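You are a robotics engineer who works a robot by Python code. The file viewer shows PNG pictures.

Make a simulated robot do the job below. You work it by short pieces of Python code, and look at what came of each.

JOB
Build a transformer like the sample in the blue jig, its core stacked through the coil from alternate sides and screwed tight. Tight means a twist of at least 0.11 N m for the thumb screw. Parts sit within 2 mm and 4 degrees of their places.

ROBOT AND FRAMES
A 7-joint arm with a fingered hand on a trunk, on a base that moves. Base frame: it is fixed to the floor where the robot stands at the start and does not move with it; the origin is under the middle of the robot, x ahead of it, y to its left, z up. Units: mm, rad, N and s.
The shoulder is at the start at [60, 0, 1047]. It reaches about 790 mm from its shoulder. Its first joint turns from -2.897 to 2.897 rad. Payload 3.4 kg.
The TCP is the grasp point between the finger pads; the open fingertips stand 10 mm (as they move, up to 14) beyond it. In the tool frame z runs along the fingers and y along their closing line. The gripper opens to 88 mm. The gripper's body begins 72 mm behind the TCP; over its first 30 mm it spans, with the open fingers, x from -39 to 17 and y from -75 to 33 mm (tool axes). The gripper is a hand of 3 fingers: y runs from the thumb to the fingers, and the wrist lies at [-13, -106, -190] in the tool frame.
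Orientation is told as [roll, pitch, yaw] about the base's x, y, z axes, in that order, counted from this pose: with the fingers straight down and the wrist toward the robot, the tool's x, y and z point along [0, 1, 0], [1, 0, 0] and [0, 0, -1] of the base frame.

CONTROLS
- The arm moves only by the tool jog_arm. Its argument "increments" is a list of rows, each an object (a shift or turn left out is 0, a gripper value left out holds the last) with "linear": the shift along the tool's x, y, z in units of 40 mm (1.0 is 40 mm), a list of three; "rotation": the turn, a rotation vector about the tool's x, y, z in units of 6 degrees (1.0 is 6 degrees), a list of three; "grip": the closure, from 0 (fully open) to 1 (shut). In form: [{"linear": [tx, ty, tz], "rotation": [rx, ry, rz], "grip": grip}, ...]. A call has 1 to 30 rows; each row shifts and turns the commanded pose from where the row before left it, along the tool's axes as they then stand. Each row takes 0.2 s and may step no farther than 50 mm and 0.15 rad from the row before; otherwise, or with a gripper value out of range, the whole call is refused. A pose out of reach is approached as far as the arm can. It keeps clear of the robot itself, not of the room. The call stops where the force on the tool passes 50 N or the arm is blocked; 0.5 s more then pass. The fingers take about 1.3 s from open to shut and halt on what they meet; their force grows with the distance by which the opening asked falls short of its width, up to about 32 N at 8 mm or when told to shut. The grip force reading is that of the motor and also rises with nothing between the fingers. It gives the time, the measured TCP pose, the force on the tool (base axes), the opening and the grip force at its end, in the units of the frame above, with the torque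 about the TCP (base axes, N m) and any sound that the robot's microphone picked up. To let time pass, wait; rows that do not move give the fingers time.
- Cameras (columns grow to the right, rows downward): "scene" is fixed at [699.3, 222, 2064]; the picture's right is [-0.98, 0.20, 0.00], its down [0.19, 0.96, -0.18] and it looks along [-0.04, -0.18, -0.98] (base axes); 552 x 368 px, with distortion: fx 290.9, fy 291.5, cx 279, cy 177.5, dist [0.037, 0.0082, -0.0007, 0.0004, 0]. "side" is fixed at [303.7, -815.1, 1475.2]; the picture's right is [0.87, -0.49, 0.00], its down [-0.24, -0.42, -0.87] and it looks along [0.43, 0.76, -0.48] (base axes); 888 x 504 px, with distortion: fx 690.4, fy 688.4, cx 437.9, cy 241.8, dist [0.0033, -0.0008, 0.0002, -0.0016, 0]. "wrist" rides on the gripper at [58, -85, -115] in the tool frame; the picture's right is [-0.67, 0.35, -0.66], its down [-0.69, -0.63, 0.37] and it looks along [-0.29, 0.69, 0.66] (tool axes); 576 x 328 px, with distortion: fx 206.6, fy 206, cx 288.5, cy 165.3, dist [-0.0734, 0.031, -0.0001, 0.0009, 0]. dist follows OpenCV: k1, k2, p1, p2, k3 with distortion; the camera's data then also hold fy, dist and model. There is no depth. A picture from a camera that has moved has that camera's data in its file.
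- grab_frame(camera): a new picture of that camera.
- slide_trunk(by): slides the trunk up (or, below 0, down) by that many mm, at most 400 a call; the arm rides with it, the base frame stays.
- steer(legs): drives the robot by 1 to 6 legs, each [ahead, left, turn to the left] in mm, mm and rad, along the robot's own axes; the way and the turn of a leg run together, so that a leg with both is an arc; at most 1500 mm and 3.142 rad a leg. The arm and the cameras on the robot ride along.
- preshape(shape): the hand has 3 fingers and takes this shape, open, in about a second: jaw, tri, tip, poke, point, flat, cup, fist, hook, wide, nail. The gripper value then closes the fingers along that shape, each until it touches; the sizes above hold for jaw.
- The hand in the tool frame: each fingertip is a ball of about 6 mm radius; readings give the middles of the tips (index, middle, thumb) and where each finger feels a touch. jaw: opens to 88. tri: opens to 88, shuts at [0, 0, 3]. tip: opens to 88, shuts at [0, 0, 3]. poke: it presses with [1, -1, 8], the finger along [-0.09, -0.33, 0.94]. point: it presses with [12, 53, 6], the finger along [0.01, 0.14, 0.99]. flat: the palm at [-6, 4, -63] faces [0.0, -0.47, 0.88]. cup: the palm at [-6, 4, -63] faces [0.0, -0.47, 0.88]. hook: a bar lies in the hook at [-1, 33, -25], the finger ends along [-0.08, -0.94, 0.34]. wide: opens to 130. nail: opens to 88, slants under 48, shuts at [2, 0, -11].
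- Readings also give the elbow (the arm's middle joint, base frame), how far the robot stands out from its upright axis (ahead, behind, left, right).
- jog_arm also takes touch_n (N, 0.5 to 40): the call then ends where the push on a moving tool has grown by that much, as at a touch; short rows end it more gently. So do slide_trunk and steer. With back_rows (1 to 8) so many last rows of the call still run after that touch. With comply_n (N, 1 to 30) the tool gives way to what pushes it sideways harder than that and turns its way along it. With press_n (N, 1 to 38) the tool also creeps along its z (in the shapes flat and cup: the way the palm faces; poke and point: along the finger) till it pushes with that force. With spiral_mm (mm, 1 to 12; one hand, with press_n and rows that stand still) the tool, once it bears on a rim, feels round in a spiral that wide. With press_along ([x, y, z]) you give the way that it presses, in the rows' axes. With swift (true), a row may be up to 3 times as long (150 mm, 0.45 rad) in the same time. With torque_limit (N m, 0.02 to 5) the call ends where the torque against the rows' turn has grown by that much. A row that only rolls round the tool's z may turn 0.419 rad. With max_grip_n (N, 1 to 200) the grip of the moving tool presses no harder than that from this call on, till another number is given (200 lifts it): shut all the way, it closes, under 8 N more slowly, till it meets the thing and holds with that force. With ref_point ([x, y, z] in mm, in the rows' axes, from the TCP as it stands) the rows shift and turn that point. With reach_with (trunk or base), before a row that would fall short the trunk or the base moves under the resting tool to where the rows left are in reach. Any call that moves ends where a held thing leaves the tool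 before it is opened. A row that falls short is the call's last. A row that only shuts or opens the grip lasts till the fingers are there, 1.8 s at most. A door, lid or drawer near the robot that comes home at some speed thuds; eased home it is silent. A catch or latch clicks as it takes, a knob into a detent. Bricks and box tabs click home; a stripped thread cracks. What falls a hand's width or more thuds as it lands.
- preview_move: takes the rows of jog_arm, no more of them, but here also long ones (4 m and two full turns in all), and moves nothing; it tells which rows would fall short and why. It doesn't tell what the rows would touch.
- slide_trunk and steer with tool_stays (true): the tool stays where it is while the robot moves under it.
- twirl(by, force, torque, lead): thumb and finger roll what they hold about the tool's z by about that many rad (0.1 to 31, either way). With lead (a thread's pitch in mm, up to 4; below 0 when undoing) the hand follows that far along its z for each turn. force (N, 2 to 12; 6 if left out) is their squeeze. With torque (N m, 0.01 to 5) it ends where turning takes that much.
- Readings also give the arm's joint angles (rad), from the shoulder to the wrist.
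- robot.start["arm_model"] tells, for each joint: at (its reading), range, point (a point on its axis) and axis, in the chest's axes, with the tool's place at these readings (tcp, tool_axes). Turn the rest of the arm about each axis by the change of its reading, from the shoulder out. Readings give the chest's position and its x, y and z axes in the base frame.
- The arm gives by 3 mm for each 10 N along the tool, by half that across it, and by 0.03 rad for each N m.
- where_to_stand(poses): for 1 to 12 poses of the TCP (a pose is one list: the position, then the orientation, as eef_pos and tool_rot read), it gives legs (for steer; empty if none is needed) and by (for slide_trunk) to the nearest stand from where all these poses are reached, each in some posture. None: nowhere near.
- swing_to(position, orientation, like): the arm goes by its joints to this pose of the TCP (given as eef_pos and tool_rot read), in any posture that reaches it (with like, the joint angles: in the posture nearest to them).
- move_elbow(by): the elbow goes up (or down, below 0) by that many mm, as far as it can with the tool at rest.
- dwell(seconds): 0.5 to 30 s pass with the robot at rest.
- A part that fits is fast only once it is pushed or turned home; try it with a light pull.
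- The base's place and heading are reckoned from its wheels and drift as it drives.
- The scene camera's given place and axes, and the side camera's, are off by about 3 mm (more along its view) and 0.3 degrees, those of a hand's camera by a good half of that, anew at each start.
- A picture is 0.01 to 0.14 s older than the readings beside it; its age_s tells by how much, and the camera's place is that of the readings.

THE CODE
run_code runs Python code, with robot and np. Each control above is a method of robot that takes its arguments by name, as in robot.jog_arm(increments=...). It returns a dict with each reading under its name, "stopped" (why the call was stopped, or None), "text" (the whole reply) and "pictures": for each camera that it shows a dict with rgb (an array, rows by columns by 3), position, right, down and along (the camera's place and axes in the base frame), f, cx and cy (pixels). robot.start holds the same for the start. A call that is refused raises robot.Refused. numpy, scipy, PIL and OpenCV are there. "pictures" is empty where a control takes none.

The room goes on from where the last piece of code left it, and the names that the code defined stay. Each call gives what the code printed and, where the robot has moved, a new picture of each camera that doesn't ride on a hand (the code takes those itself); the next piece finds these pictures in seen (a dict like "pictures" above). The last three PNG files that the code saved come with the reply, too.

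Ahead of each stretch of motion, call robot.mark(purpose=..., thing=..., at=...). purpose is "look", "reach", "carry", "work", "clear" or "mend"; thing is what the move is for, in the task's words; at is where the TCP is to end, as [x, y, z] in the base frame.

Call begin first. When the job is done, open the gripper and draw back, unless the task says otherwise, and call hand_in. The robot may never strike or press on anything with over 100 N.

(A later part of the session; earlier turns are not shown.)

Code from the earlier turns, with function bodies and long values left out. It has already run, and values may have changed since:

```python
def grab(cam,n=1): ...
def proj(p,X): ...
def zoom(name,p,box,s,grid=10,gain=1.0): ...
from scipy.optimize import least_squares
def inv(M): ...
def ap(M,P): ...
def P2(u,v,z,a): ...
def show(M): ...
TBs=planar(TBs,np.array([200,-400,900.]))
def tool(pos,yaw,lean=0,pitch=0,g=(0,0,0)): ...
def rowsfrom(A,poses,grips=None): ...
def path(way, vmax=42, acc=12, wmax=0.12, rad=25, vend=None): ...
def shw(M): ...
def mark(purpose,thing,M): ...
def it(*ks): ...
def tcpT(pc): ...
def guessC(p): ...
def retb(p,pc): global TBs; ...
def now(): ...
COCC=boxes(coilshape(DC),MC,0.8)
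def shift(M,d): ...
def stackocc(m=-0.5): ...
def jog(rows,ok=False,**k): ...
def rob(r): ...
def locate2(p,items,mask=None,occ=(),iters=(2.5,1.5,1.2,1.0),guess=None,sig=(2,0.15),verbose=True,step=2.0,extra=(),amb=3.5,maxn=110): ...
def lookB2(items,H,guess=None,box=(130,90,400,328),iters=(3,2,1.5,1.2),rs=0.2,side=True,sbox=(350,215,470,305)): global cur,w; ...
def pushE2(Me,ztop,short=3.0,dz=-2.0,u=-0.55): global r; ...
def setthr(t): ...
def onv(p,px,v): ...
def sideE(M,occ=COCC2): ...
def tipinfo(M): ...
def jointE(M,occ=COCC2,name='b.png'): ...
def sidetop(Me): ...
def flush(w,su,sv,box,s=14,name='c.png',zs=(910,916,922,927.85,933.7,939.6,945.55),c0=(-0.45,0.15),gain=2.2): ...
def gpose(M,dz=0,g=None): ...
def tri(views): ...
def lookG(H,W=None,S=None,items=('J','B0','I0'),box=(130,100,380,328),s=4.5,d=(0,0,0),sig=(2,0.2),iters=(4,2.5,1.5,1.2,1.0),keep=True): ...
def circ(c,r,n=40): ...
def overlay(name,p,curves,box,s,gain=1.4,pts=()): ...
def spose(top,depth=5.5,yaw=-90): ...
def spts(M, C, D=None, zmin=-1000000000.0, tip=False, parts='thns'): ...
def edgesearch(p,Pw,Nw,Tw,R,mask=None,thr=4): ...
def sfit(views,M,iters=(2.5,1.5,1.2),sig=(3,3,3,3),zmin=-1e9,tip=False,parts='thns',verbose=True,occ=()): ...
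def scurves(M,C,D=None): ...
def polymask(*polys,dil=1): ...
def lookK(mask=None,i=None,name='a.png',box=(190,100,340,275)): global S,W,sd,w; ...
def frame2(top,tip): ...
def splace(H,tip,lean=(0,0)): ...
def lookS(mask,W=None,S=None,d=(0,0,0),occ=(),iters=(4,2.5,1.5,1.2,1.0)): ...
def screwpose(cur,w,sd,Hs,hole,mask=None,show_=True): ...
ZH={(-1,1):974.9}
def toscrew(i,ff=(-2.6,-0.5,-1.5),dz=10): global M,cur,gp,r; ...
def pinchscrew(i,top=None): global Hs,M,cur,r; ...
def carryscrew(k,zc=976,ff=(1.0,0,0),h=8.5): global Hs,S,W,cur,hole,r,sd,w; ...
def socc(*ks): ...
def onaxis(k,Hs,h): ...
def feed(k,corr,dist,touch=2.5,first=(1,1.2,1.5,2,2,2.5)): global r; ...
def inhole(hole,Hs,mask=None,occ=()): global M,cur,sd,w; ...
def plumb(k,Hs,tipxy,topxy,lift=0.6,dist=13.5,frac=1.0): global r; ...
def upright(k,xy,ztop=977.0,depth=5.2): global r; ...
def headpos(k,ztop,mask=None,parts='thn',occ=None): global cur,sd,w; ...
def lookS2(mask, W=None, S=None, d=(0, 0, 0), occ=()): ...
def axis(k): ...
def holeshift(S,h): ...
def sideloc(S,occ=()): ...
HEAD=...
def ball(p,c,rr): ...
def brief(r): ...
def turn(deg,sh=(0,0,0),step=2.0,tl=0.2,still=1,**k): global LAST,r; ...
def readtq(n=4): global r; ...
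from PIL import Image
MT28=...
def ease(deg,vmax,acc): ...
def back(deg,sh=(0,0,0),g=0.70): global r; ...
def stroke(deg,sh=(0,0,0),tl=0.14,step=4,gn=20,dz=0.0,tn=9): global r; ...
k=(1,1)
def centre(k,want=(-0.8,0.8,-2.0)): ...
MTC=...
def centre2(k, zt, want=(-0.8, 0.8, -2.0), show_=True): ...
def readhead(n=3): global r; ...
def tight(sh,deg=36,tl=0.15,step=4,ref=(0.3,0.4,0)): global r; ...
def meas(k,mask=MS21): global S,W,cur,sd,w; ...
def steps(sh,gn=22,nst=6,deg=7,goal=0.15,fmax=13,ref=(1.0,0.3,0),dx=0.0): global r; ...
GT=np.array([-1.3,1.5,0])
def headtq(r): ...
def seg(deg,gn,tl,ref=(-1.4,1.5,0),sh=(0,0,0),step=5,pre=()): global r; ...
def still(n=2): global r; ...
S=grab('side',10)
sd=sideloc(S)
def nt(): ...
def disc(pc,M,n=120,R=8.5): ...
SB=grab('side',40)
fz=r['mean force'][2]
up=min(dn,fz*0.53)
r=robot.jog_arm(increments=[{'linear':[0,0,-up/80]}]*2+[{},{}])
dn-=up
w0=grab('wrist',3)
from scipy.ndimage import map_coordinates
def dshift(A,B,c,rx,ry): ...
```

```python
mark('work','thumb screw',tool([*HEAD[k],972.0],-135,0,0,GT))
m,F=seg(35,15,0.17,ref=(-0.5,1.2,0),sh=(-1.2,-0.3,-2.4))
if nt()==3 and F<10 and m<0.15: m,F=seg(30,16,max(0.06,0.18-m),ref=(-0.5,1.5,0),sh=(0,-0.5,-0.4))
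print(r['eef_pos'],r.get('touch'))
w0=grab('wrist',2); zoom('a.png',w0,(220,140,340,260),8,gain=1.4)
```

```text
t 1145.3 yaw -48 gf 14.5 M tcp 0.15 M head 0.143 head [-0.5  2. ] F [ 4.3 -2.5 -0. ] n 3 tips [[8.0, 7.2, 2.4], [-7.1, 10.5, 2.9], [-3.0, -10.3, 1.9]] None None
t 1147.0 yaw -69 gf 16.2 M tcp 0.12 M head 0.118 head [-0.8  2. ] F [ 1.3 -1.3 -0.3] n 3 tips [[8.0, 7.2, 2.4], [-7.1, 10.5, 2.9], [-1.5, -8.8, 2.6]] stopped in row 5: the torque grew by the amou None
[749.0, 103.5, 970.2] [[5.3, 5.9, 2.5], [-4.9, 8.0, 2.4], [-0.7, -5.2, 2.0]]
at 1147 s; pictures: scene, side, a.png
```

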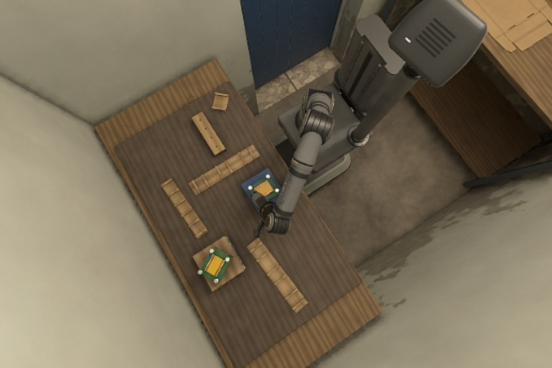

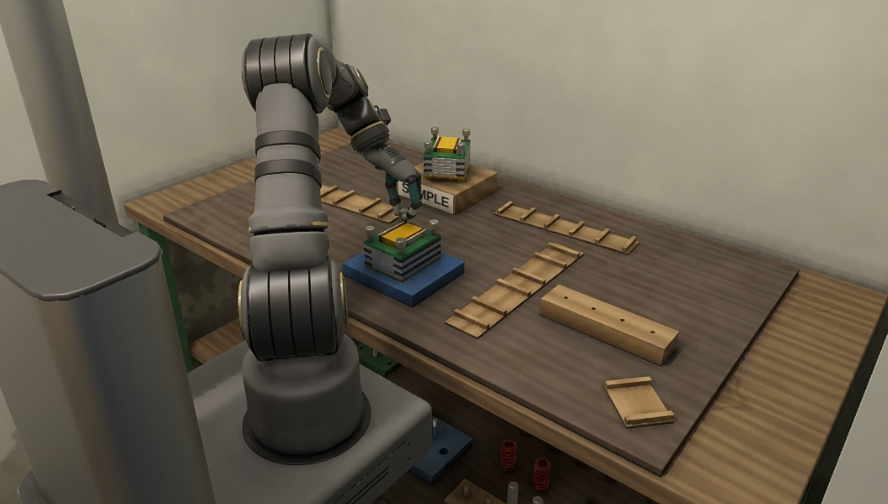

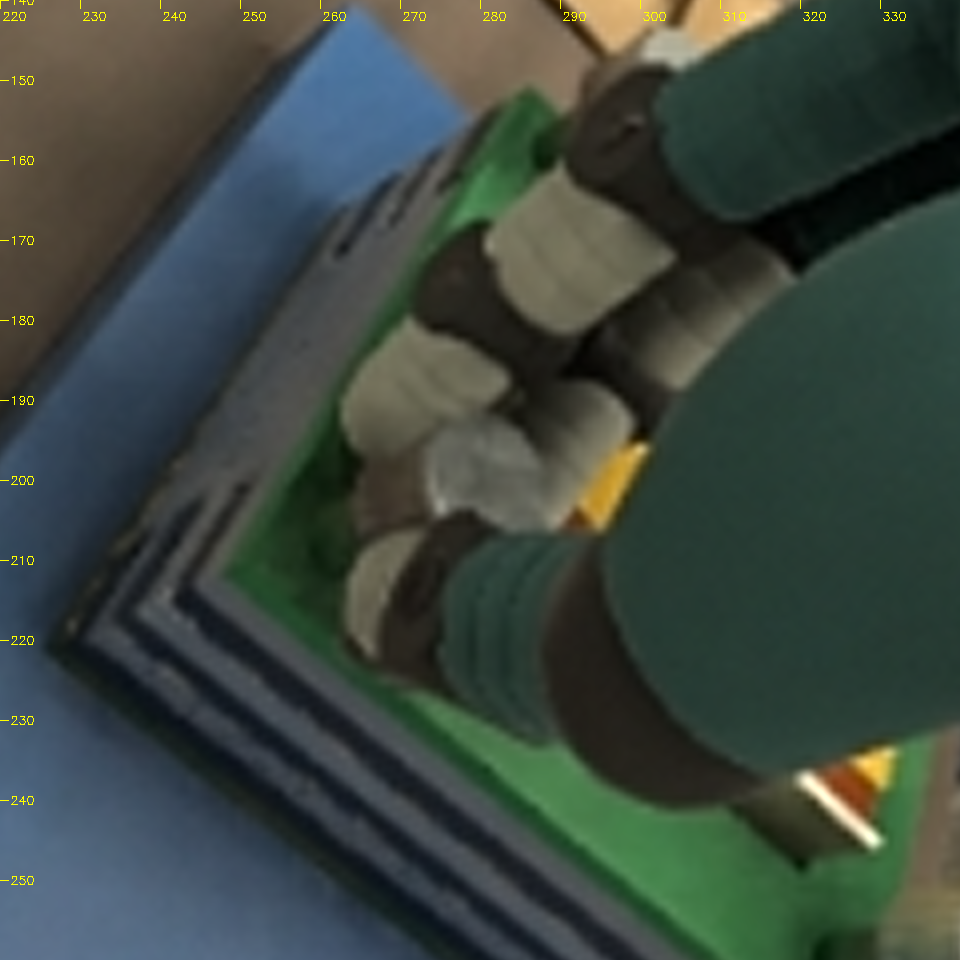

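```python
W=grab('wrist',10)
w,Es=locate2(W,it('J','G'),MTC,occ=COCC+stackocc()+socc(*ZH),guess=guessC(W),sig=(2,0.2),iters=(4,2.5,1.5,1.2,1.0)); cur=retb(W,w); print(shw(cur),'head in tool',ap(inv(cur),np.r_[HEAD[k],973.9]))
ZH[k]=973.9; k=(1,-1); HEAD[k]=np.array([39.6,-31.6]); ZH[k]=974.1
GT=np.array([-0.3,1.0,0])
H=tool([*HEAD[k],986],-62,0,0,GT)
mark('clear','thumb screw',shift(cur,[0,0,20]))
c1=shift(cur,[0,0,1.0])
r=jog(rowsfrom(cur,[cur,c1],[0.86,0.72]))
A=shift(c1,[0,0,20]); B=H.copy(); B[2,3]=992; B[:3,3]+=(A[:3,3]-B[:3,3])*[0.12,0.12,0]
ps=path([c1,A,B,H],vmax=24,acc=7,wmax=0.13,rad=9); print(len(ps),[shw(p_)[:4].round(0).tolist() for p_ in ps])
print(robot.preview_move(increments=rowsfrom(c1,ps)+[{'linear':[0,0,0.4]}]+[{'rotation':[0,0,65/6]}])['text'][:300])
mark('reach','thumb screw',tool([*HEAD[k],971],-62,0,0,GT))
r=jog(rowsfrom(c1,ps,[0.70]*len(ps))); print(shw(now()))
W=grab('wrist',10); S=grab('side',10)
cur,w,sd,Es=lookS(MT28,W,S,occ=socc(*ZH))
M,E2=sfit([(w,MT28,1),(sd,None,0.8)],P2(*HEAD[k],ZH[k],0),parts='th',iters=(2.5,1.5,1.2),sig=(1,1,2,0.5),zmin=952,occ=COCC); print('head',show(M),'in tool',ap(inv(cur),M[:3,3]))
overlay('a.png',w,scurves(M,w['position']),(200,140,320,260),8,pts=E2[0]['m'])
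```

```text
locate2 [(168, 0.05), (15, 0.64)] bias [0.03 0.  ] dpos [ 1.22 -0.52 -1.48] drot [ 0.   -0.12 -0.06]
[ 39.86  33.89 970.94   0.57  -0.32 -90.16] head in tool [-0.13  2.11 -2.95]
t 1148.3 pos [747.4, 103.0, 970.9] rot [0.006, -0.009, -1.199] F [-0.3, -0.1, 0.5] M [0.0, 0.02, 0.03] w 26.8 gf 0.0 stop None
   joints allow a turn about the tool's z of [1.222, -1.745]
9 [[40.0, 34.0, 976.0, 1.0], [40.0, 34.0, 986.0, 1.0], [40.0, 28.0, 992.0, 1.0], [40.0, 15.0, 992.0, 0.0], [40.0, 2.0, 992.0, 0.0], [40.0, -10.0, 992.0, 0.0], [39.0, -20.0, 992.0, 0.0], [39.0, -27.0, 989.0, 0.0], [39.0, -31.0, 986.0, 0.0]]
every row is in reach
fingertips at the last pose, as now bent (base frame): [[773.0, 24.0, 966.0], [759.0, 27.0, 966.0], [776.0, 61.0, 967.0]]
t 1150.5 pos [771.4, 43.6, 985.3] rot [0.003, -0.002, -0.711] F [-0.6, 0.6, 0.2] M [-0.01, 0.02, 0.0] w 28.1 gf 0.2 stop None
   joints allow a turn about the tool's z of [1.92, -1.222]
[ 38.75 -30.81 986.08   0.14   0.08 -62.35]
locate2 [(100, 0.05), (44, 0.56)] bias [0.02 0.  ] dpos [ 0.01 -0.77  1.59] drot [ 0.18 -0.    0.03]
tcp [ 38.82 -31.21 987.34   0.23   0.24 -62.32]
 sfit {'h': (7, 0.32), 't': (16, -0.12)} sfit {'h': (9, -0.09), 't': (19, -0.24)} sd [0.13 0.18 0.24 0.49 0.76]
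head [ 39.46 -31.59 974.63  -0.02  -0.47   0.  ] in tool [ 0.33  0.68 12.71]
at 1151 s; pictures: scene, side, a.png
```

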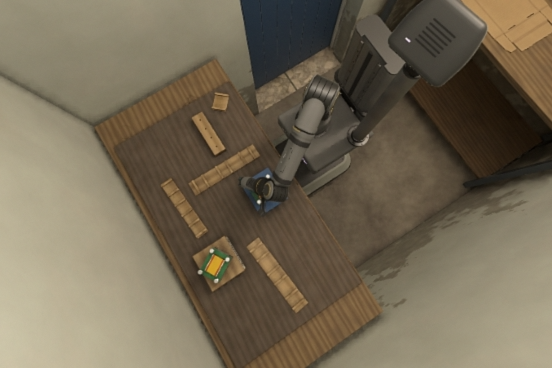

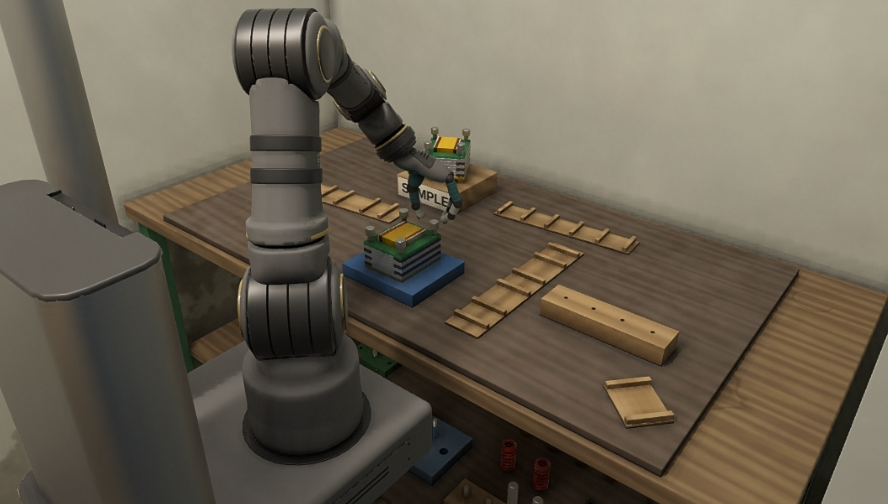

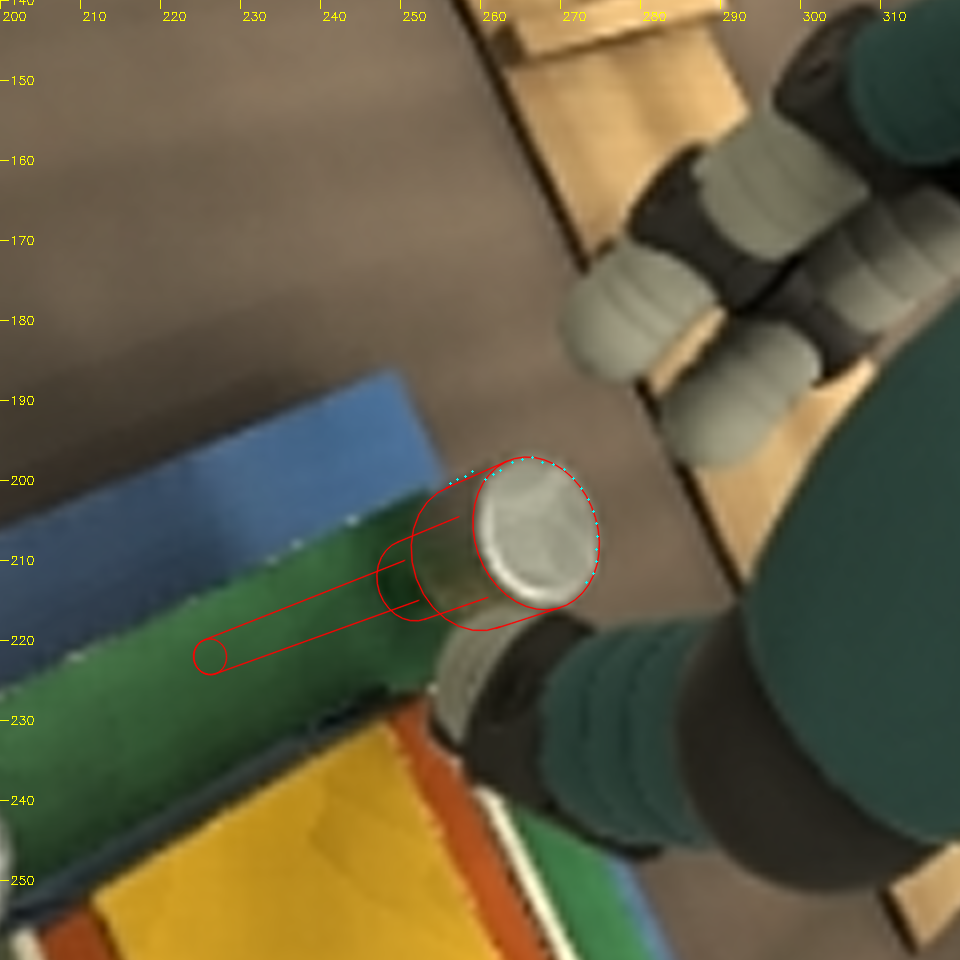

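```python
d=np.array([0.5,-0.3,15.5]); v=np.array([2.5,4.5,4.5,3,1.2]); v=v/v.sum()
r=jog([{'linear':[float(x) for x in d*a/40],'grip':0.72} for a in v],touch_n=3,ok=True); print(r['fingertips'])
W=grab('wrist',10); S=grab('side',10)
cur,w,sd,Es=lookS(MT28,W,S,occ=socc(*ZH))
M,E2=sfit([(w,MT28,1),(sd,None,0.8)],P2(*HEAD[k],ZH[k],0),parts='th',iters=(2.5,1.5,1.2),sig=(1,1,2,0.5),zmin=952,occ=COCC); print('head',show(M),'in tool',ap(inv(cur),M[:3,3]))
s=centre2(k,-3.0,want=(-0.3,1.0,-3.0)); print(s)
a=proj(sd,M[:3,3])[0]; overlay('b.png',sd,scurves(M,sd['position'])+[ball(sd,ap(cur,np.array(t)),5.5) for t in r['fingertips']],(int(a[0])-25,int(a[1])-22,int(a[0])+25,int(a[1])+28),18)
```

```text
t 1151.8 pos [770.1, 43.7, 970.3] rot [0.003, -0.002, -0.711] F [0.2, -0.5, -0.3] M [-0.02, -0.02, -0.02] w 22.9 gf 0.0 stop None
   joints allow a turn about the tool's z of [1.92, -1.047]
[[6.7, 17.6, 4.1], [-6.9, 18.7, 3.5], [0.6, -18.8, 3.0]]
locate2 [(93, 0.06), (50, 0.25)] bias [-0.04  0.  ] dpos [-0.91  0.45  2.96] drot [0.01 0.03 0.01]
tcp [ 39.11 -29.84 975.82   0.06   0.06 -62.41]
 sfit {'h': (9, 0.13), 't': (12, 0.13)} sfit {'h': (8, -0.19), 't': (17, -0.16)} sd [0.13 0.24 0.28 0.5  0.49]
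head [ 39.41 -32.15 974.93   0.04   0.03   0.  ] in tool [-0.81  2.19  0.88]
head in tool [-0.26  1.28 -3.  ] inliers 17 tcp by reading [ 39.11 -29.84 975.82   0.08   0.03 -62.41] zt by reading 1.72
[0.04 0.28 0.  ]
at 1152 s; pictures: scene, side, a.png, b.png
```

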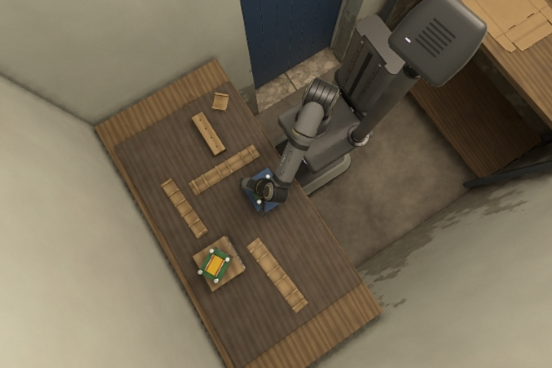

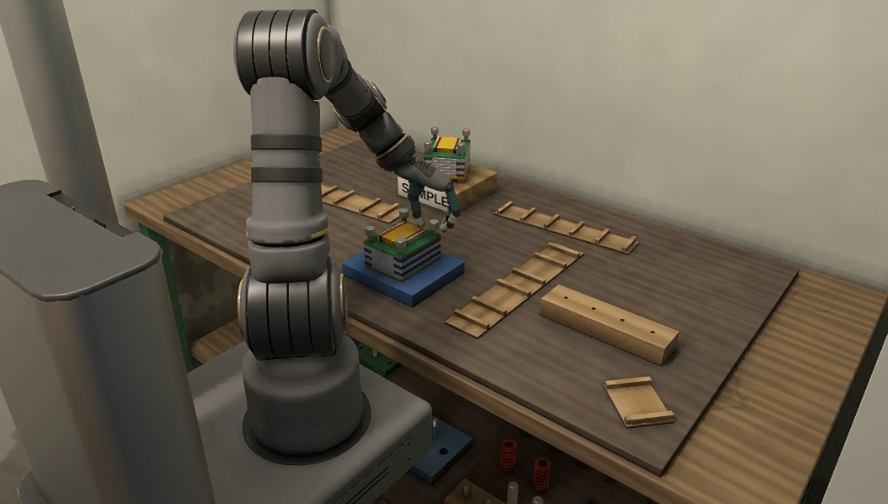

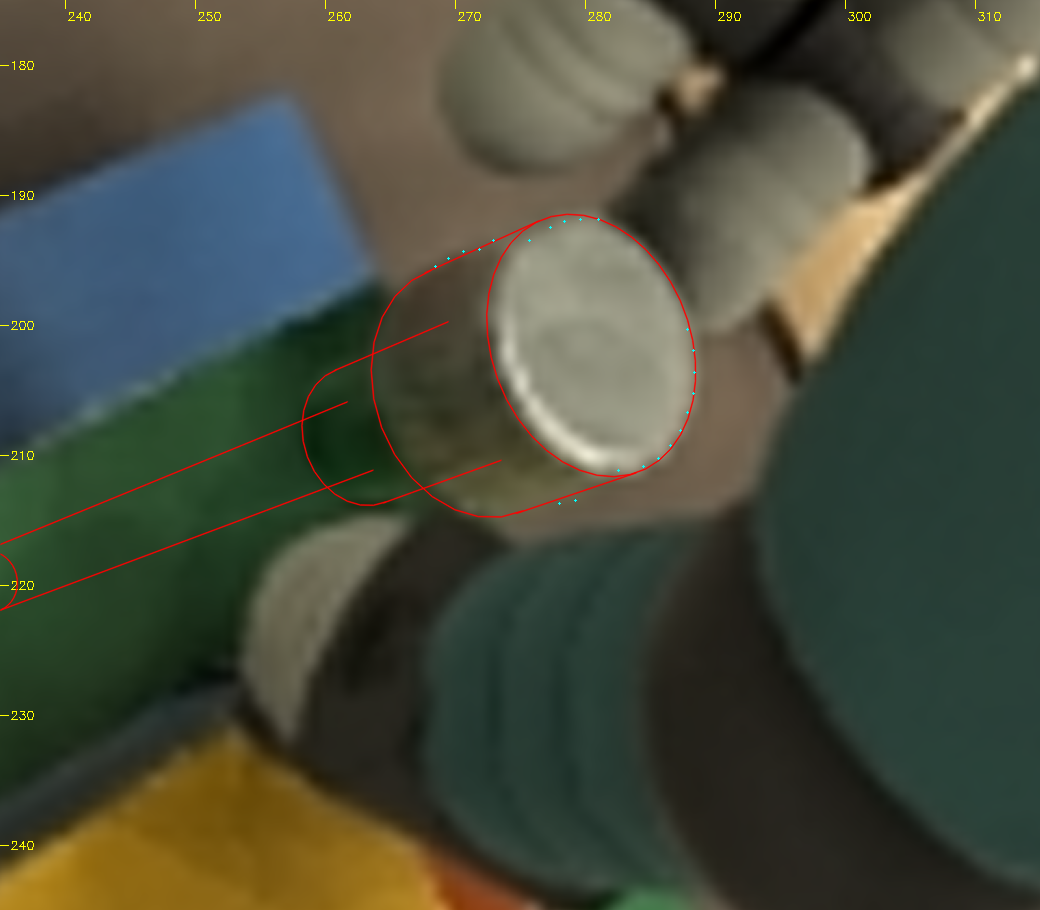

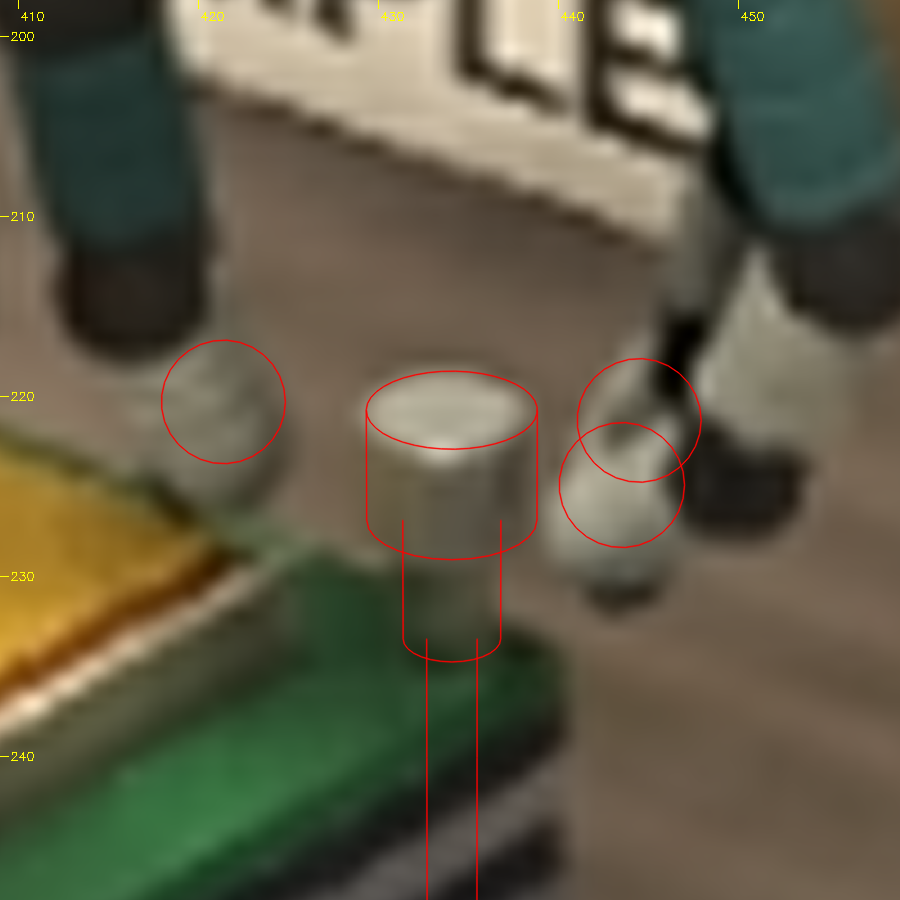

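```python
TBs=TBs.copy(); TBs[2,3]+=4.7; print(shw(now()))
mark('work','thumb screw',tool([*HEAD[k],971.0],-115,0,0,GT))
r=robot.jog_arm(increments=[{'grip':1.0},{}],max_grip_n=10); headtq(r)
assert nt()==3
m,F=seg(32,15,0.17,ref=(-0.5,1.2,0),sh=(-1.2,-0.3,0))
if nt()==3 and F<10 and m<0.14 and not r['stopped']: m,F=seg(25,16,max(0.05,0.17-m),ref=(-0.5,1.5,0),sh=(0,-0.5,0))
print(r['eef_pos'],r.get('touch'))
w0=grab('wrist',2); zoom('a.png',w0,(220,140,340,260),8,gain=1.4)
```

```text
[ 39.11 -29.84 971.12   0.08   0.03 -62.41]
t 1153.5 yaw -41 gf 9.7 M tcp 0.02 M head 0.017 head [-0.8  1.2] F [ 0.3  3.6 -0.4] n 3 tips [[8.6, 7.3, 4.7], [-8.5, 9.7, 3.9], [0.0, -10.3, 2.2]] None None
t 1155.2 yaw -73 gf 15.3 M tcp 0.08 M head 0.065 head [-1.3  2.7] F [ 6.2 -1.3 -1.6] n 3 tips [[9.1, 4.0, 3.2], [-8.5, 9.7, 3.9], [-2.7, -8.1, 0.0]] None None
t 1156.8 yaw -97 gf 15.9 M tcp 0.16 M head 0.156 head [-0.9  2.9] F [ 1.7 -1.5 -0. ] n 3 tips [[8.3, 2.1, 3.1], [-9.3, 9.1, 3.6], [-1.9, -7.8, 1.5]] None None
[772.8, 44.6, 968.5] [[5.9, 4.2, 6.7], [-6.0, 7.3, 2.3], [-0.5, -3.9, 1.5]]
at 1157 s; pictures: scene, side, a.png
```

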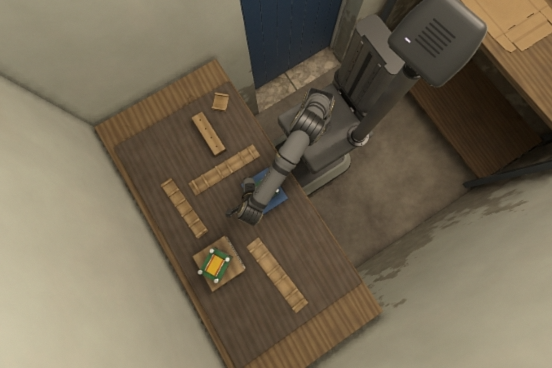

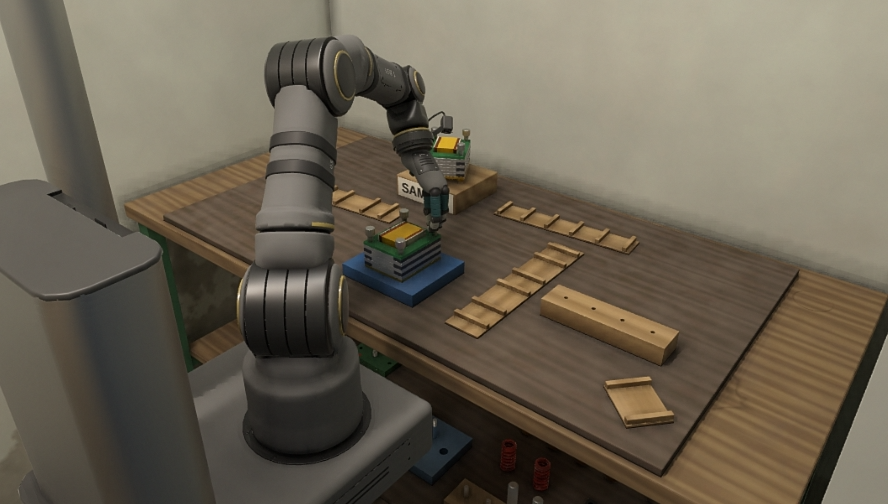

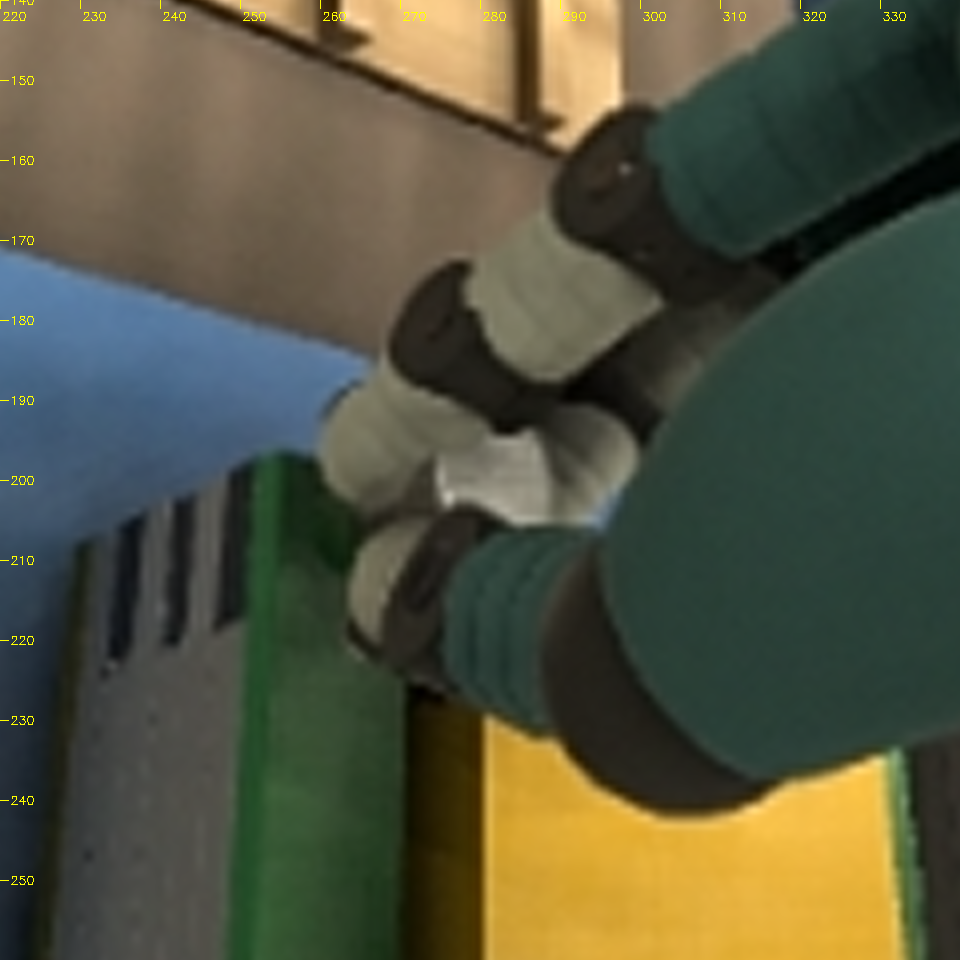

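```python
v=still(2); print(np.mean(v+[m]))
if np.mean(v+[m])<0.135:
    m,F=seg(10,19,0.05,ref=(-0.9,2.5,0),step=3.4); v=still(2)
W=grab('wrist',10)
w,Es=locate2(W,it('J','G'),MTC,occ=COCC+stackocc()+socc(*ZH),guess=guessC(W),sig=(1,0.2),iters=(4,2.5,1.5,1.2,1.0)); print(shw(tcpT(w)),shw(now()))
```

```text
t 1157.1 yaw -97 gf 16.3 M tcp 0.18 M head 0.171 head [-0.4  3.1] F [ 3.  -1.8 -0.4] n 3 tips [[8.3, 2.1, 3.1], [-9.3, 9.1, 3.6], [-1.7, -7.5, 0.9]] None None
t 1157.4 yaw -97 gf 16.2 M tcp 0.17 M head 0.163 head [-1.  3.] F [ 2.8 -1.9  0.7] n 3 tips [[8.3, 2.1, 3.1], [-9.3, 9.1, 3.6], [0.1, -7.8, -0.3]] None None
0.16366301727919952
locate2 [(95, 0.1), (52, 0.33)] bias [-0.02  0.  ] dpos [-0.32 -0.88  0.76] drot [0.   0.04 0.12]
[  40.29  -29.83  969.77   -0.09    0.08 -118.85] [  40.59  -28.77  968.95   -0.05    0.09 -118.98]
at 1157 s; pictures: scene, side
```

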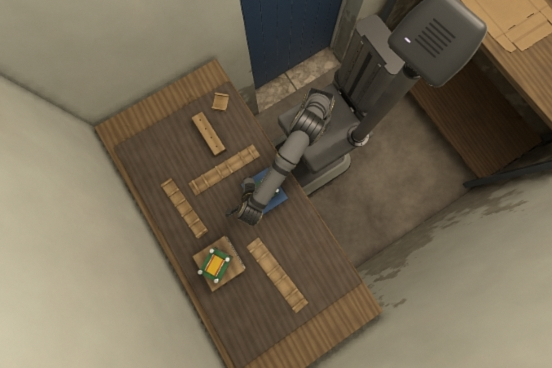

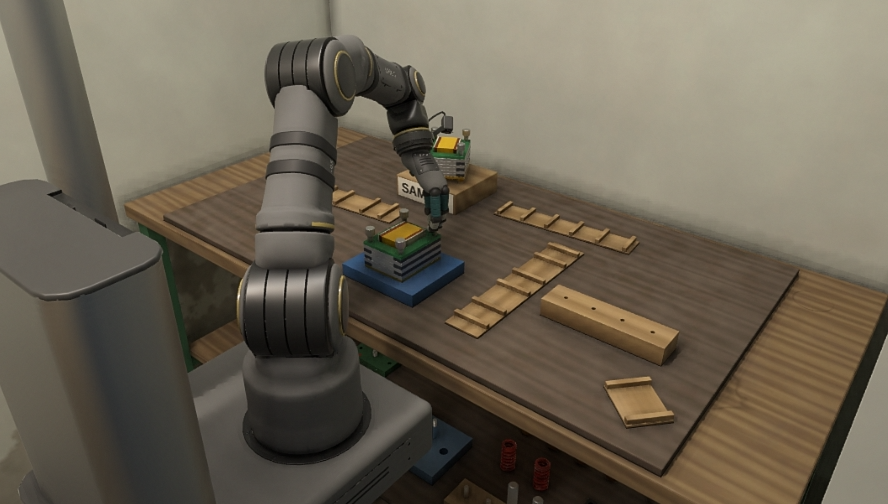

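```python
cur=retb(W,w); ZH[k]=974.0
k=(-1,-1); HEAD[k]=np.array([-40.5,-31.6]); ZH[k]=974.6
H=tool([*HEAD[k],986.5],-42,0,0,GT)
mark('clear','thumb screw',shift(cur,[0,0,20]))
c1=shift(cur,[0,0,1.0])
r=jog(rowsfrom(cur,[cur,c1],[0.86,0.72]))
A=shift(c1,[0,0,21]); B=H.copy(); B[2,3]=992; B[:3,3]+=(A[:3,3]-B[:3,3])*[0.1,0.1,0]
ps=path([c1,A,B,H],vmax=26,acc=7,wmax=0.135,rad=9); print(len(ps),[np.r_[shw(p_)[:3],shw(p_)[5]].round(0).tolist() for p_ in ps])
pv=robot.preview_move(increments=rowsfrom(c1,ps)+[{'linear':[0,0,0.4]}]+[{'rotation':[0,0,30/6]}]*3)['text']; print(pv[:400])
assert pv.startswith('every row')
mark('reach','thumb screw',tool([*HEAD[k],971.3],-42,0,0,GT))
r=jog(rowsfrom(c1,ps,[0.70]*len(ps))); print(shw(now()))
W=grab('wrist',10); S=grab('side',10)
w,Es=locate2(W,it('J','G'),MT28,occ=COCC+stackocc()+socc(*ZH),guess=guessC(W),sig=(1,0.2),iters=(4,2.5,1.5,1.2,1.0)); c=tcpT(w); print(shw(c)); sd=sideloc(S)
M,E2=sfit([(w,MT28,1),(sd,None,0.8)],P2(*HEAD[k],ZH[k],0),parts='th',iters=(2.5,1.5,1.2),sig=(1,1,2,0.5),zmin=952,occ=COCC); print('head',show(M),'in tool',ap(inv(c),M[:3,3]))
overlay('a.png',w,scurves(M,w['position']),(200,140,320,260),8,pts=E2[0]['m'])
a=proj(sd,M[:3,3])[0]; overlay('b.png',sd,scurves(M,sd['position'])+[ball(sd,ap(c,np.array(t)),5.5) for t in r['fingertips']],(int(a[0])-25,int(a[1])-28,int(a[0])+25,int(a[1])+22),18)
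```

```text
t 1159.2 pos [772.5, 43.0, 970.8] rot [-0.004, -0.001, -1.702] F [0.1, 0.5, -0.5] M [0.01, 0.01, 0.02] w 25.9 gf 0.0 stop None
   joints allow a turn about the tool's z of [1.047, -2.094]
15 [[40.0, -30.0, 975.0, -119.0], [40.0, -30.0, 986.0, -119.0], [37.0, -30.0, 992.0, -115.0], [30.0, -30.0, 992.0, -108.0], [23.0, -30.0, 992.0, -100.0], [16.0, -30.0, 992.0, -93.0], [9.0, -30.0, 992.0, -86.0], [2.0, -30.0, 992.0, -78.0], [-5.0, -30.0, 992.0, -71.0], [-12.0, -30.0, 992.0, -64.0], [-19.0, -30.0, 992.0, -56.0], [-26.0, -31.0, 992.0, -49.0], [-31.0, -31.0, 992.0, -44.0], [-37.0, -31.0, 989.0, -42.0], [-41.0, -31.0, 986.0, -42.0]]
every row is in reach
fingertips at the last pose, as now bent (base frame): [[697.0, -8.0, 968.0], [682.0, -1.0, 968.0], [702.0, 30.0, 969.0]]
t 1162.7 pos [696.0, 12.6, 986.6] rot [0.001, 0.002, -0.366] F [-0.3, -0.6, -0.8] M [0.0, 0.01, 0.0] w 26.7 gf 0.2 stop None
   joints allow a turn about the tool's z of [2.618, -4.887]
[-44.17 -31.73 987.24  -0.16   0.26 -42.37]
locate2 [(150, 0.11), (106, 0.5)] bias [0.05 0.  ] dpos [ 1.5  -0.07  0.5 ] drot [ 0.08 -0.22 -0.1 ]
[-42.38 -31.67 987.69   0.06   0.15 -42.47]
 sfit {'h': (6, 0.26), 't': (17, 0.15)} sfit {'h': (12, 0.23), 't': (19, 0.07)} sd [0.13 0.15 0.21 0.49 0.51]
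head [-40.71 -31.44 974.3   -0.05  -0.15  -0.  ] in tool [ 1.28  1.11 13.38]
at 1163 s; pictures: scene, side, a.png, b.png
```

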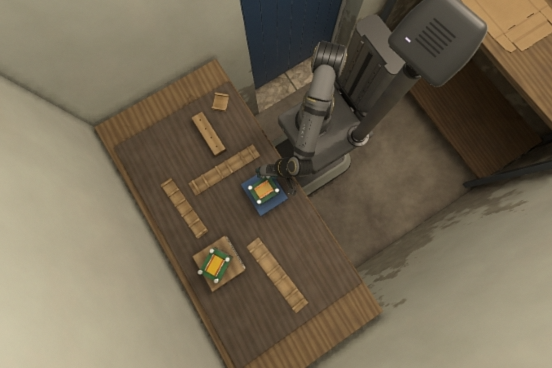

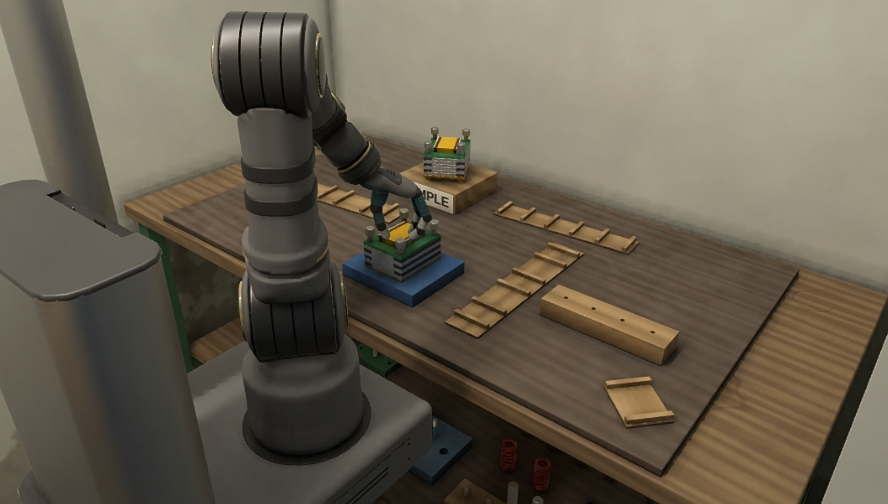

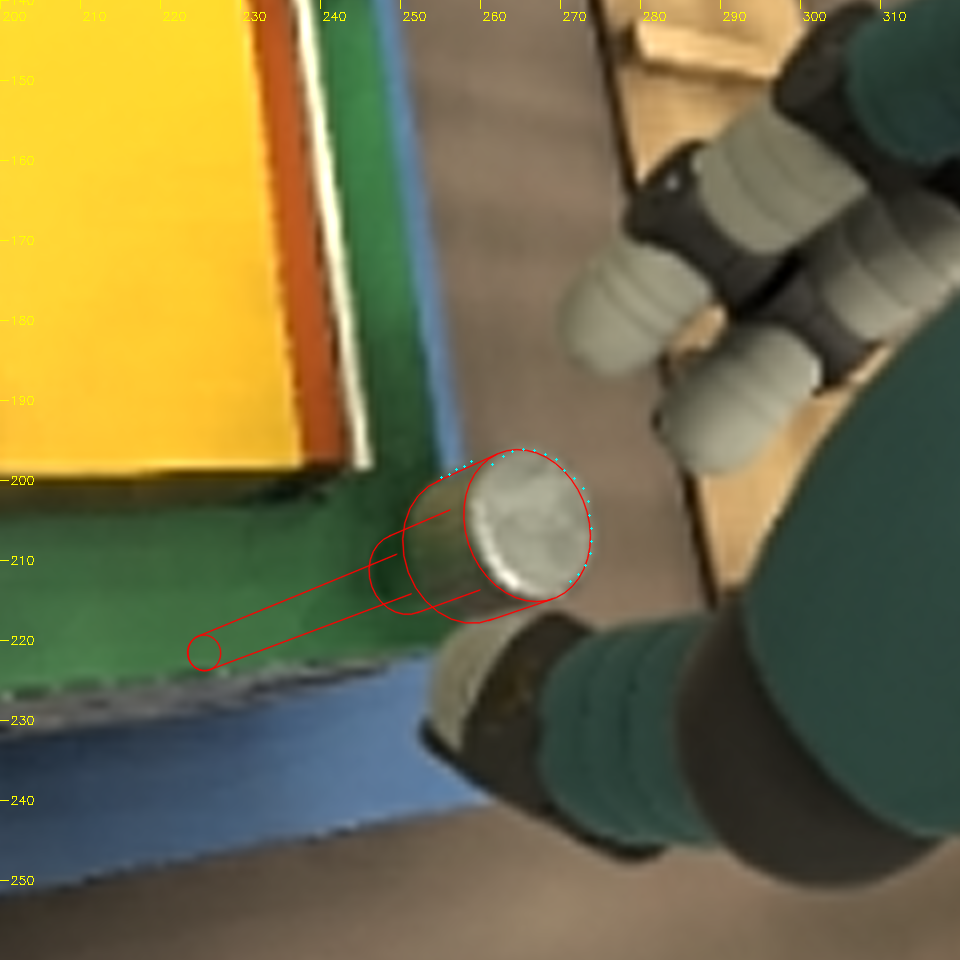

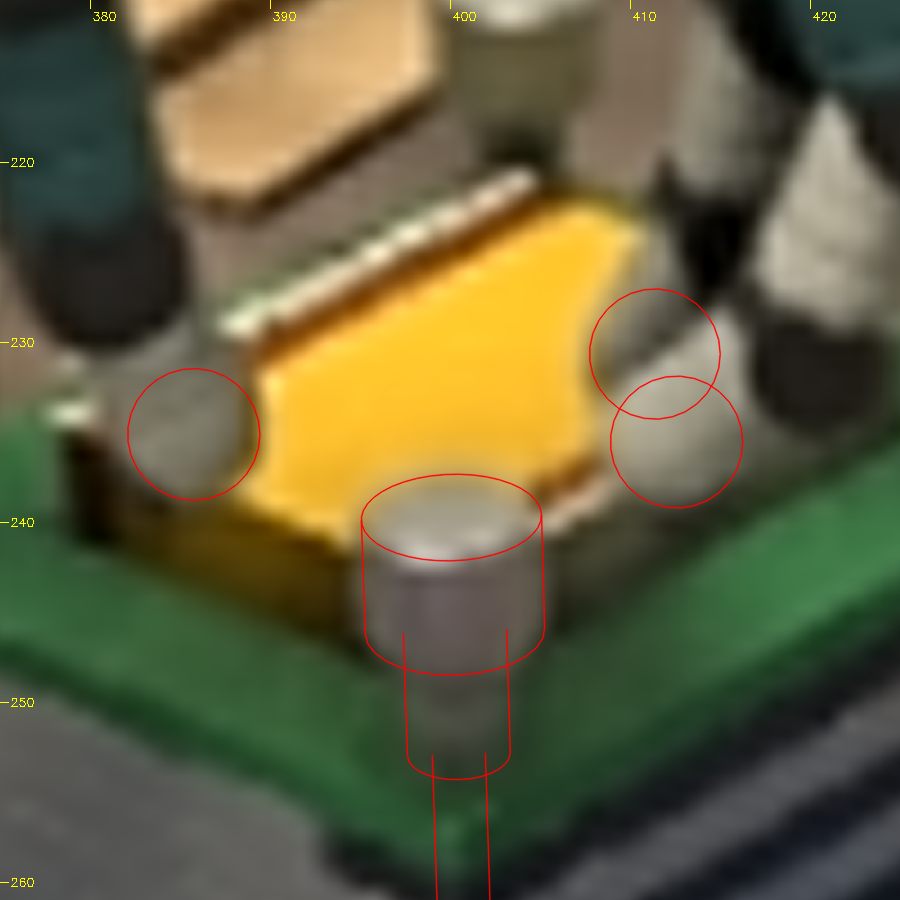

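```python
cur=retb(W,w); HEAD[k]=np.array([-40.7,-31.45]); ZH[k]=974.3
d=np.array([1.6,0.1,16.4]); v=np.array([2.5,4.7,4.7,3.2,1.3]); v=v/v.sum()
r=jog([{'linear':[float(x) for x in d*a/40],'grip':0.72} for a in v],touch_n=3)
s=centre2(k,-3.0,want=(-0.3,1.0,-3.0)); print(s); assert np.abs(s).max()<2
mark('work','thumb screw',tool([*HEAD[k],971.0],-125,0,0,GT))
r=robot.jog_arm(increments=([{'linear':[float(x)/40 for x in s],'grip':0.78}] if np.linalg.norm(s)>0.6 else [])+[{'grip':1.0}],max_grip_n=10); headtq(r)
assert nt()==3
m,F=seg(40,14,0.16,ref=(-0.5,1.2,0),sh=(-0.5,0,0.1))
if nt()==3 and F<8 and m<0.14 and not r['stopped']: m,F=seg(45,15,max(0.05,0.165-m),ref=(-0.5,1.3,0),sh=(-0.3 if m<0.04 else -0.8,-0.3,0.1))
print(r['eef_pos'],r.get('touch'),r["joints allow a turn about the tool's z of"])
w0=grab('wrist',2); zoom('b.png',w0,(220,140,340,260),8,gain=1.4)
```

```text
t 1163.9 pos [697.3, 14.1, 970.8] rot [-0.004, 0.002, -0.366] F [0.1, 0.7, -0.7] M [0.0, -0.04, 0.0] w 25.1 gf 0.1 stop None
   joints allow a turn about the tool's z of [2.618, -4.887]
head in tool [-0.81  0.91 -3.  ] inliers 18 tcp by reading [-40.38 -31.68 971.56  -0.3    0.24 -42.65] zt by reading -2.74
[-0.51 -0.09  0.  ]
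t 1165.3 yaw -21 gf 6.7 M tcp -0.0 M head 0.0 head [-1.7  1.6] F [ 0.5 -0.6 -0.6] n 3 tips [[7.2, 9.4, 4.4], [-7.0, 10.4, 4.5], [0.0, -10.4, 1.5]] None None
t 1167.3 yaw -61 gf 13.7 M tcp 0.02 M head 0.015 head [-1.1  1.6] F [ 3.4 -0.6 -0.4] n 3 tips [[8.4, 7.7, 2.7], [-7.5, 10.3, 2.9], [1.1, -9.0, 2.8]] None None
t 1169.5 yaw -106 gf 14.8 M tcp 0.09 M head 0.08 head [-0.9  2.4] F [ 4.7 -1.7  0.5] n 3 tips [[8.8, 6.9, 2.3], [-7.5, 10.8, 3.1], [-2.0, -8.9, 1.4]] None None
[699.5, 13.8, 970.2] [[6.0, 6.8, 3.2], [-5.4, 9.5, 3.1], [-1.7, -6.3, 3.1]] [1.047, -6.283]
at 1169 s; pictures: scene, side, a.png, b.png
```

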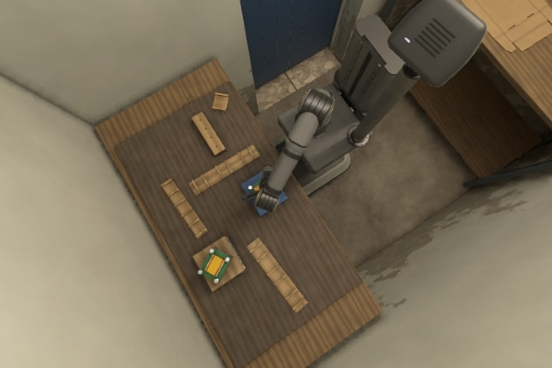

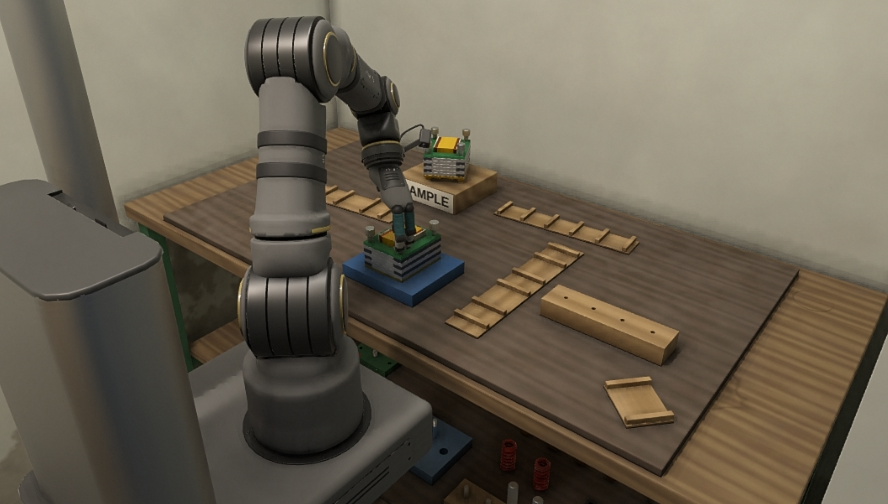

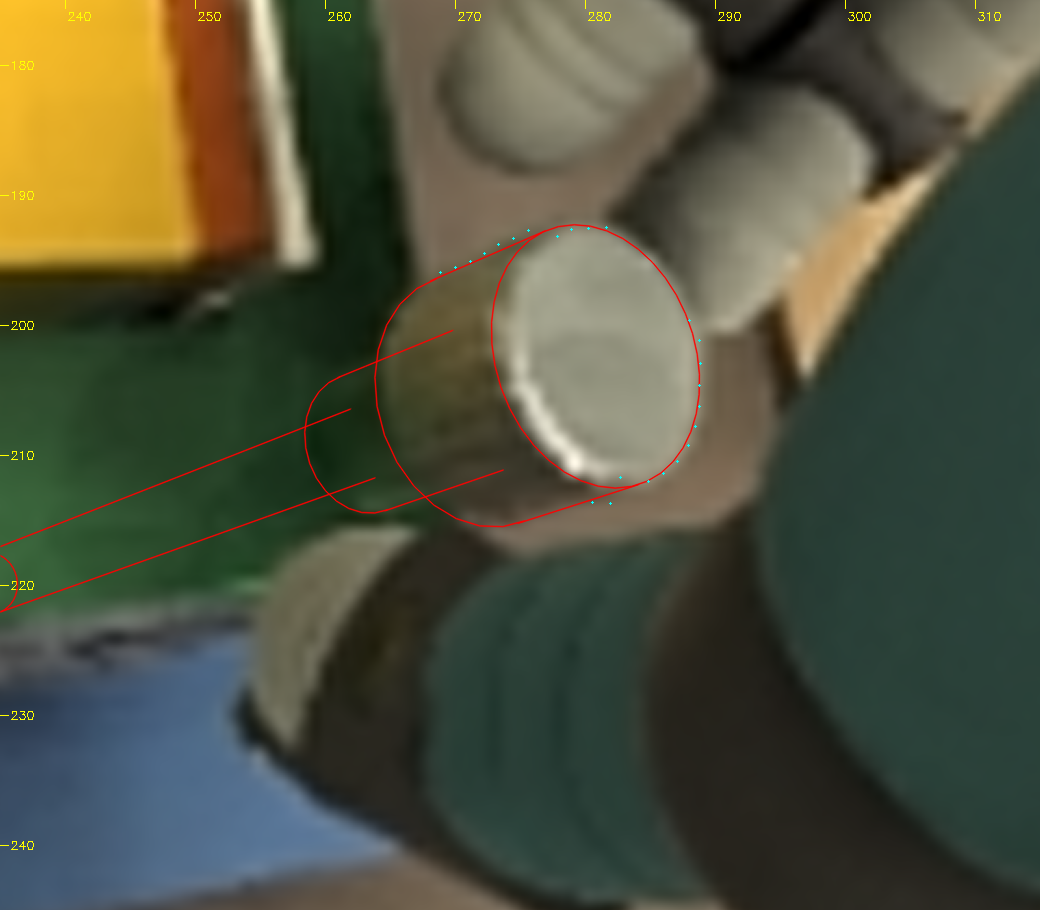

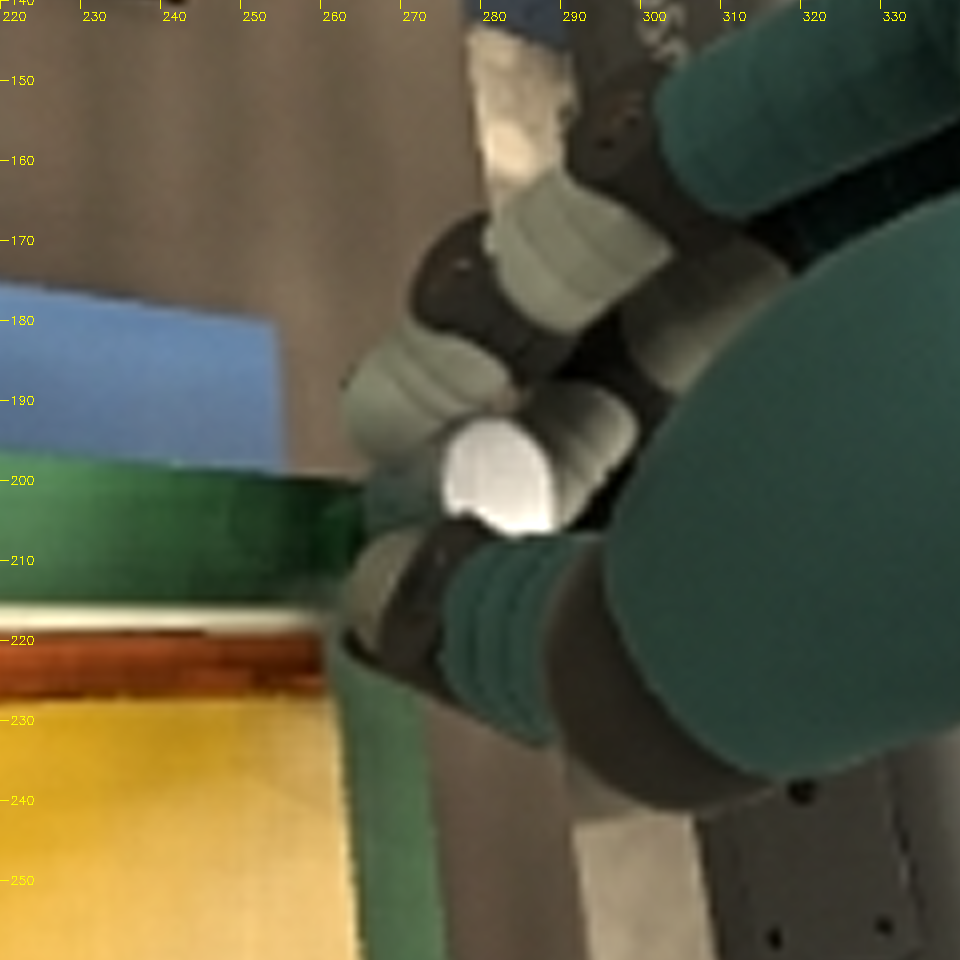

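```python
m,F=seg(36,16,0.09,ref=(-0.6,1.8,0),sh=(-0.8,-0.3,0),step=4.5)
print(r['eef_pos'],r.get('touch'),r["joints allow a turn about the tool's z of"])
v=still(2)
w0=grab('wrist',2); zoom('b.png',w0,(220,140,340,260),8,gain=1.4)
```

```text
t 1171.5 yaw -142 gf 16.3 M tcp 0.03 M head 0.02 head [-0.8  1.7] F [ 5.7  0.3 -0.1] n 3 tips [[6.9, 8.5, 2.8], [-6.0, 10.1, 2.4], [1.9, -9.0, 2.0]] None None
[698.7, 12.8, 969.4] [[5.0, 6.2, 3.1], [-4.8, 8.5, 2.6], [1.4, -6.0, 1.6]] [0.524, -6.283]
t 1171.7 yaw -142 gf 15.7 M tcp 0.04 M head 0.034 head [-0.1  1.4] F [ 3.9 -0.5 -0.3] n 3 tips [[6.9, 8.5, 2.8], [-6.0, 10.1, 2.4], [1.9, -9.0, 2.0]] None None
t 1172.0 yaw -142 gf 16.0 M tcp 0.01 M head 0.004 head [-0.9  1.4] F [ 4.4 -0.3  0.2] n 3 tips [[6.9, 8.5, 2.8], [-6.0, 10.1, 2.4], [1.9, -9.0, 2.0]] None None
at 1172 s; pictures: scene, side, b.png
```

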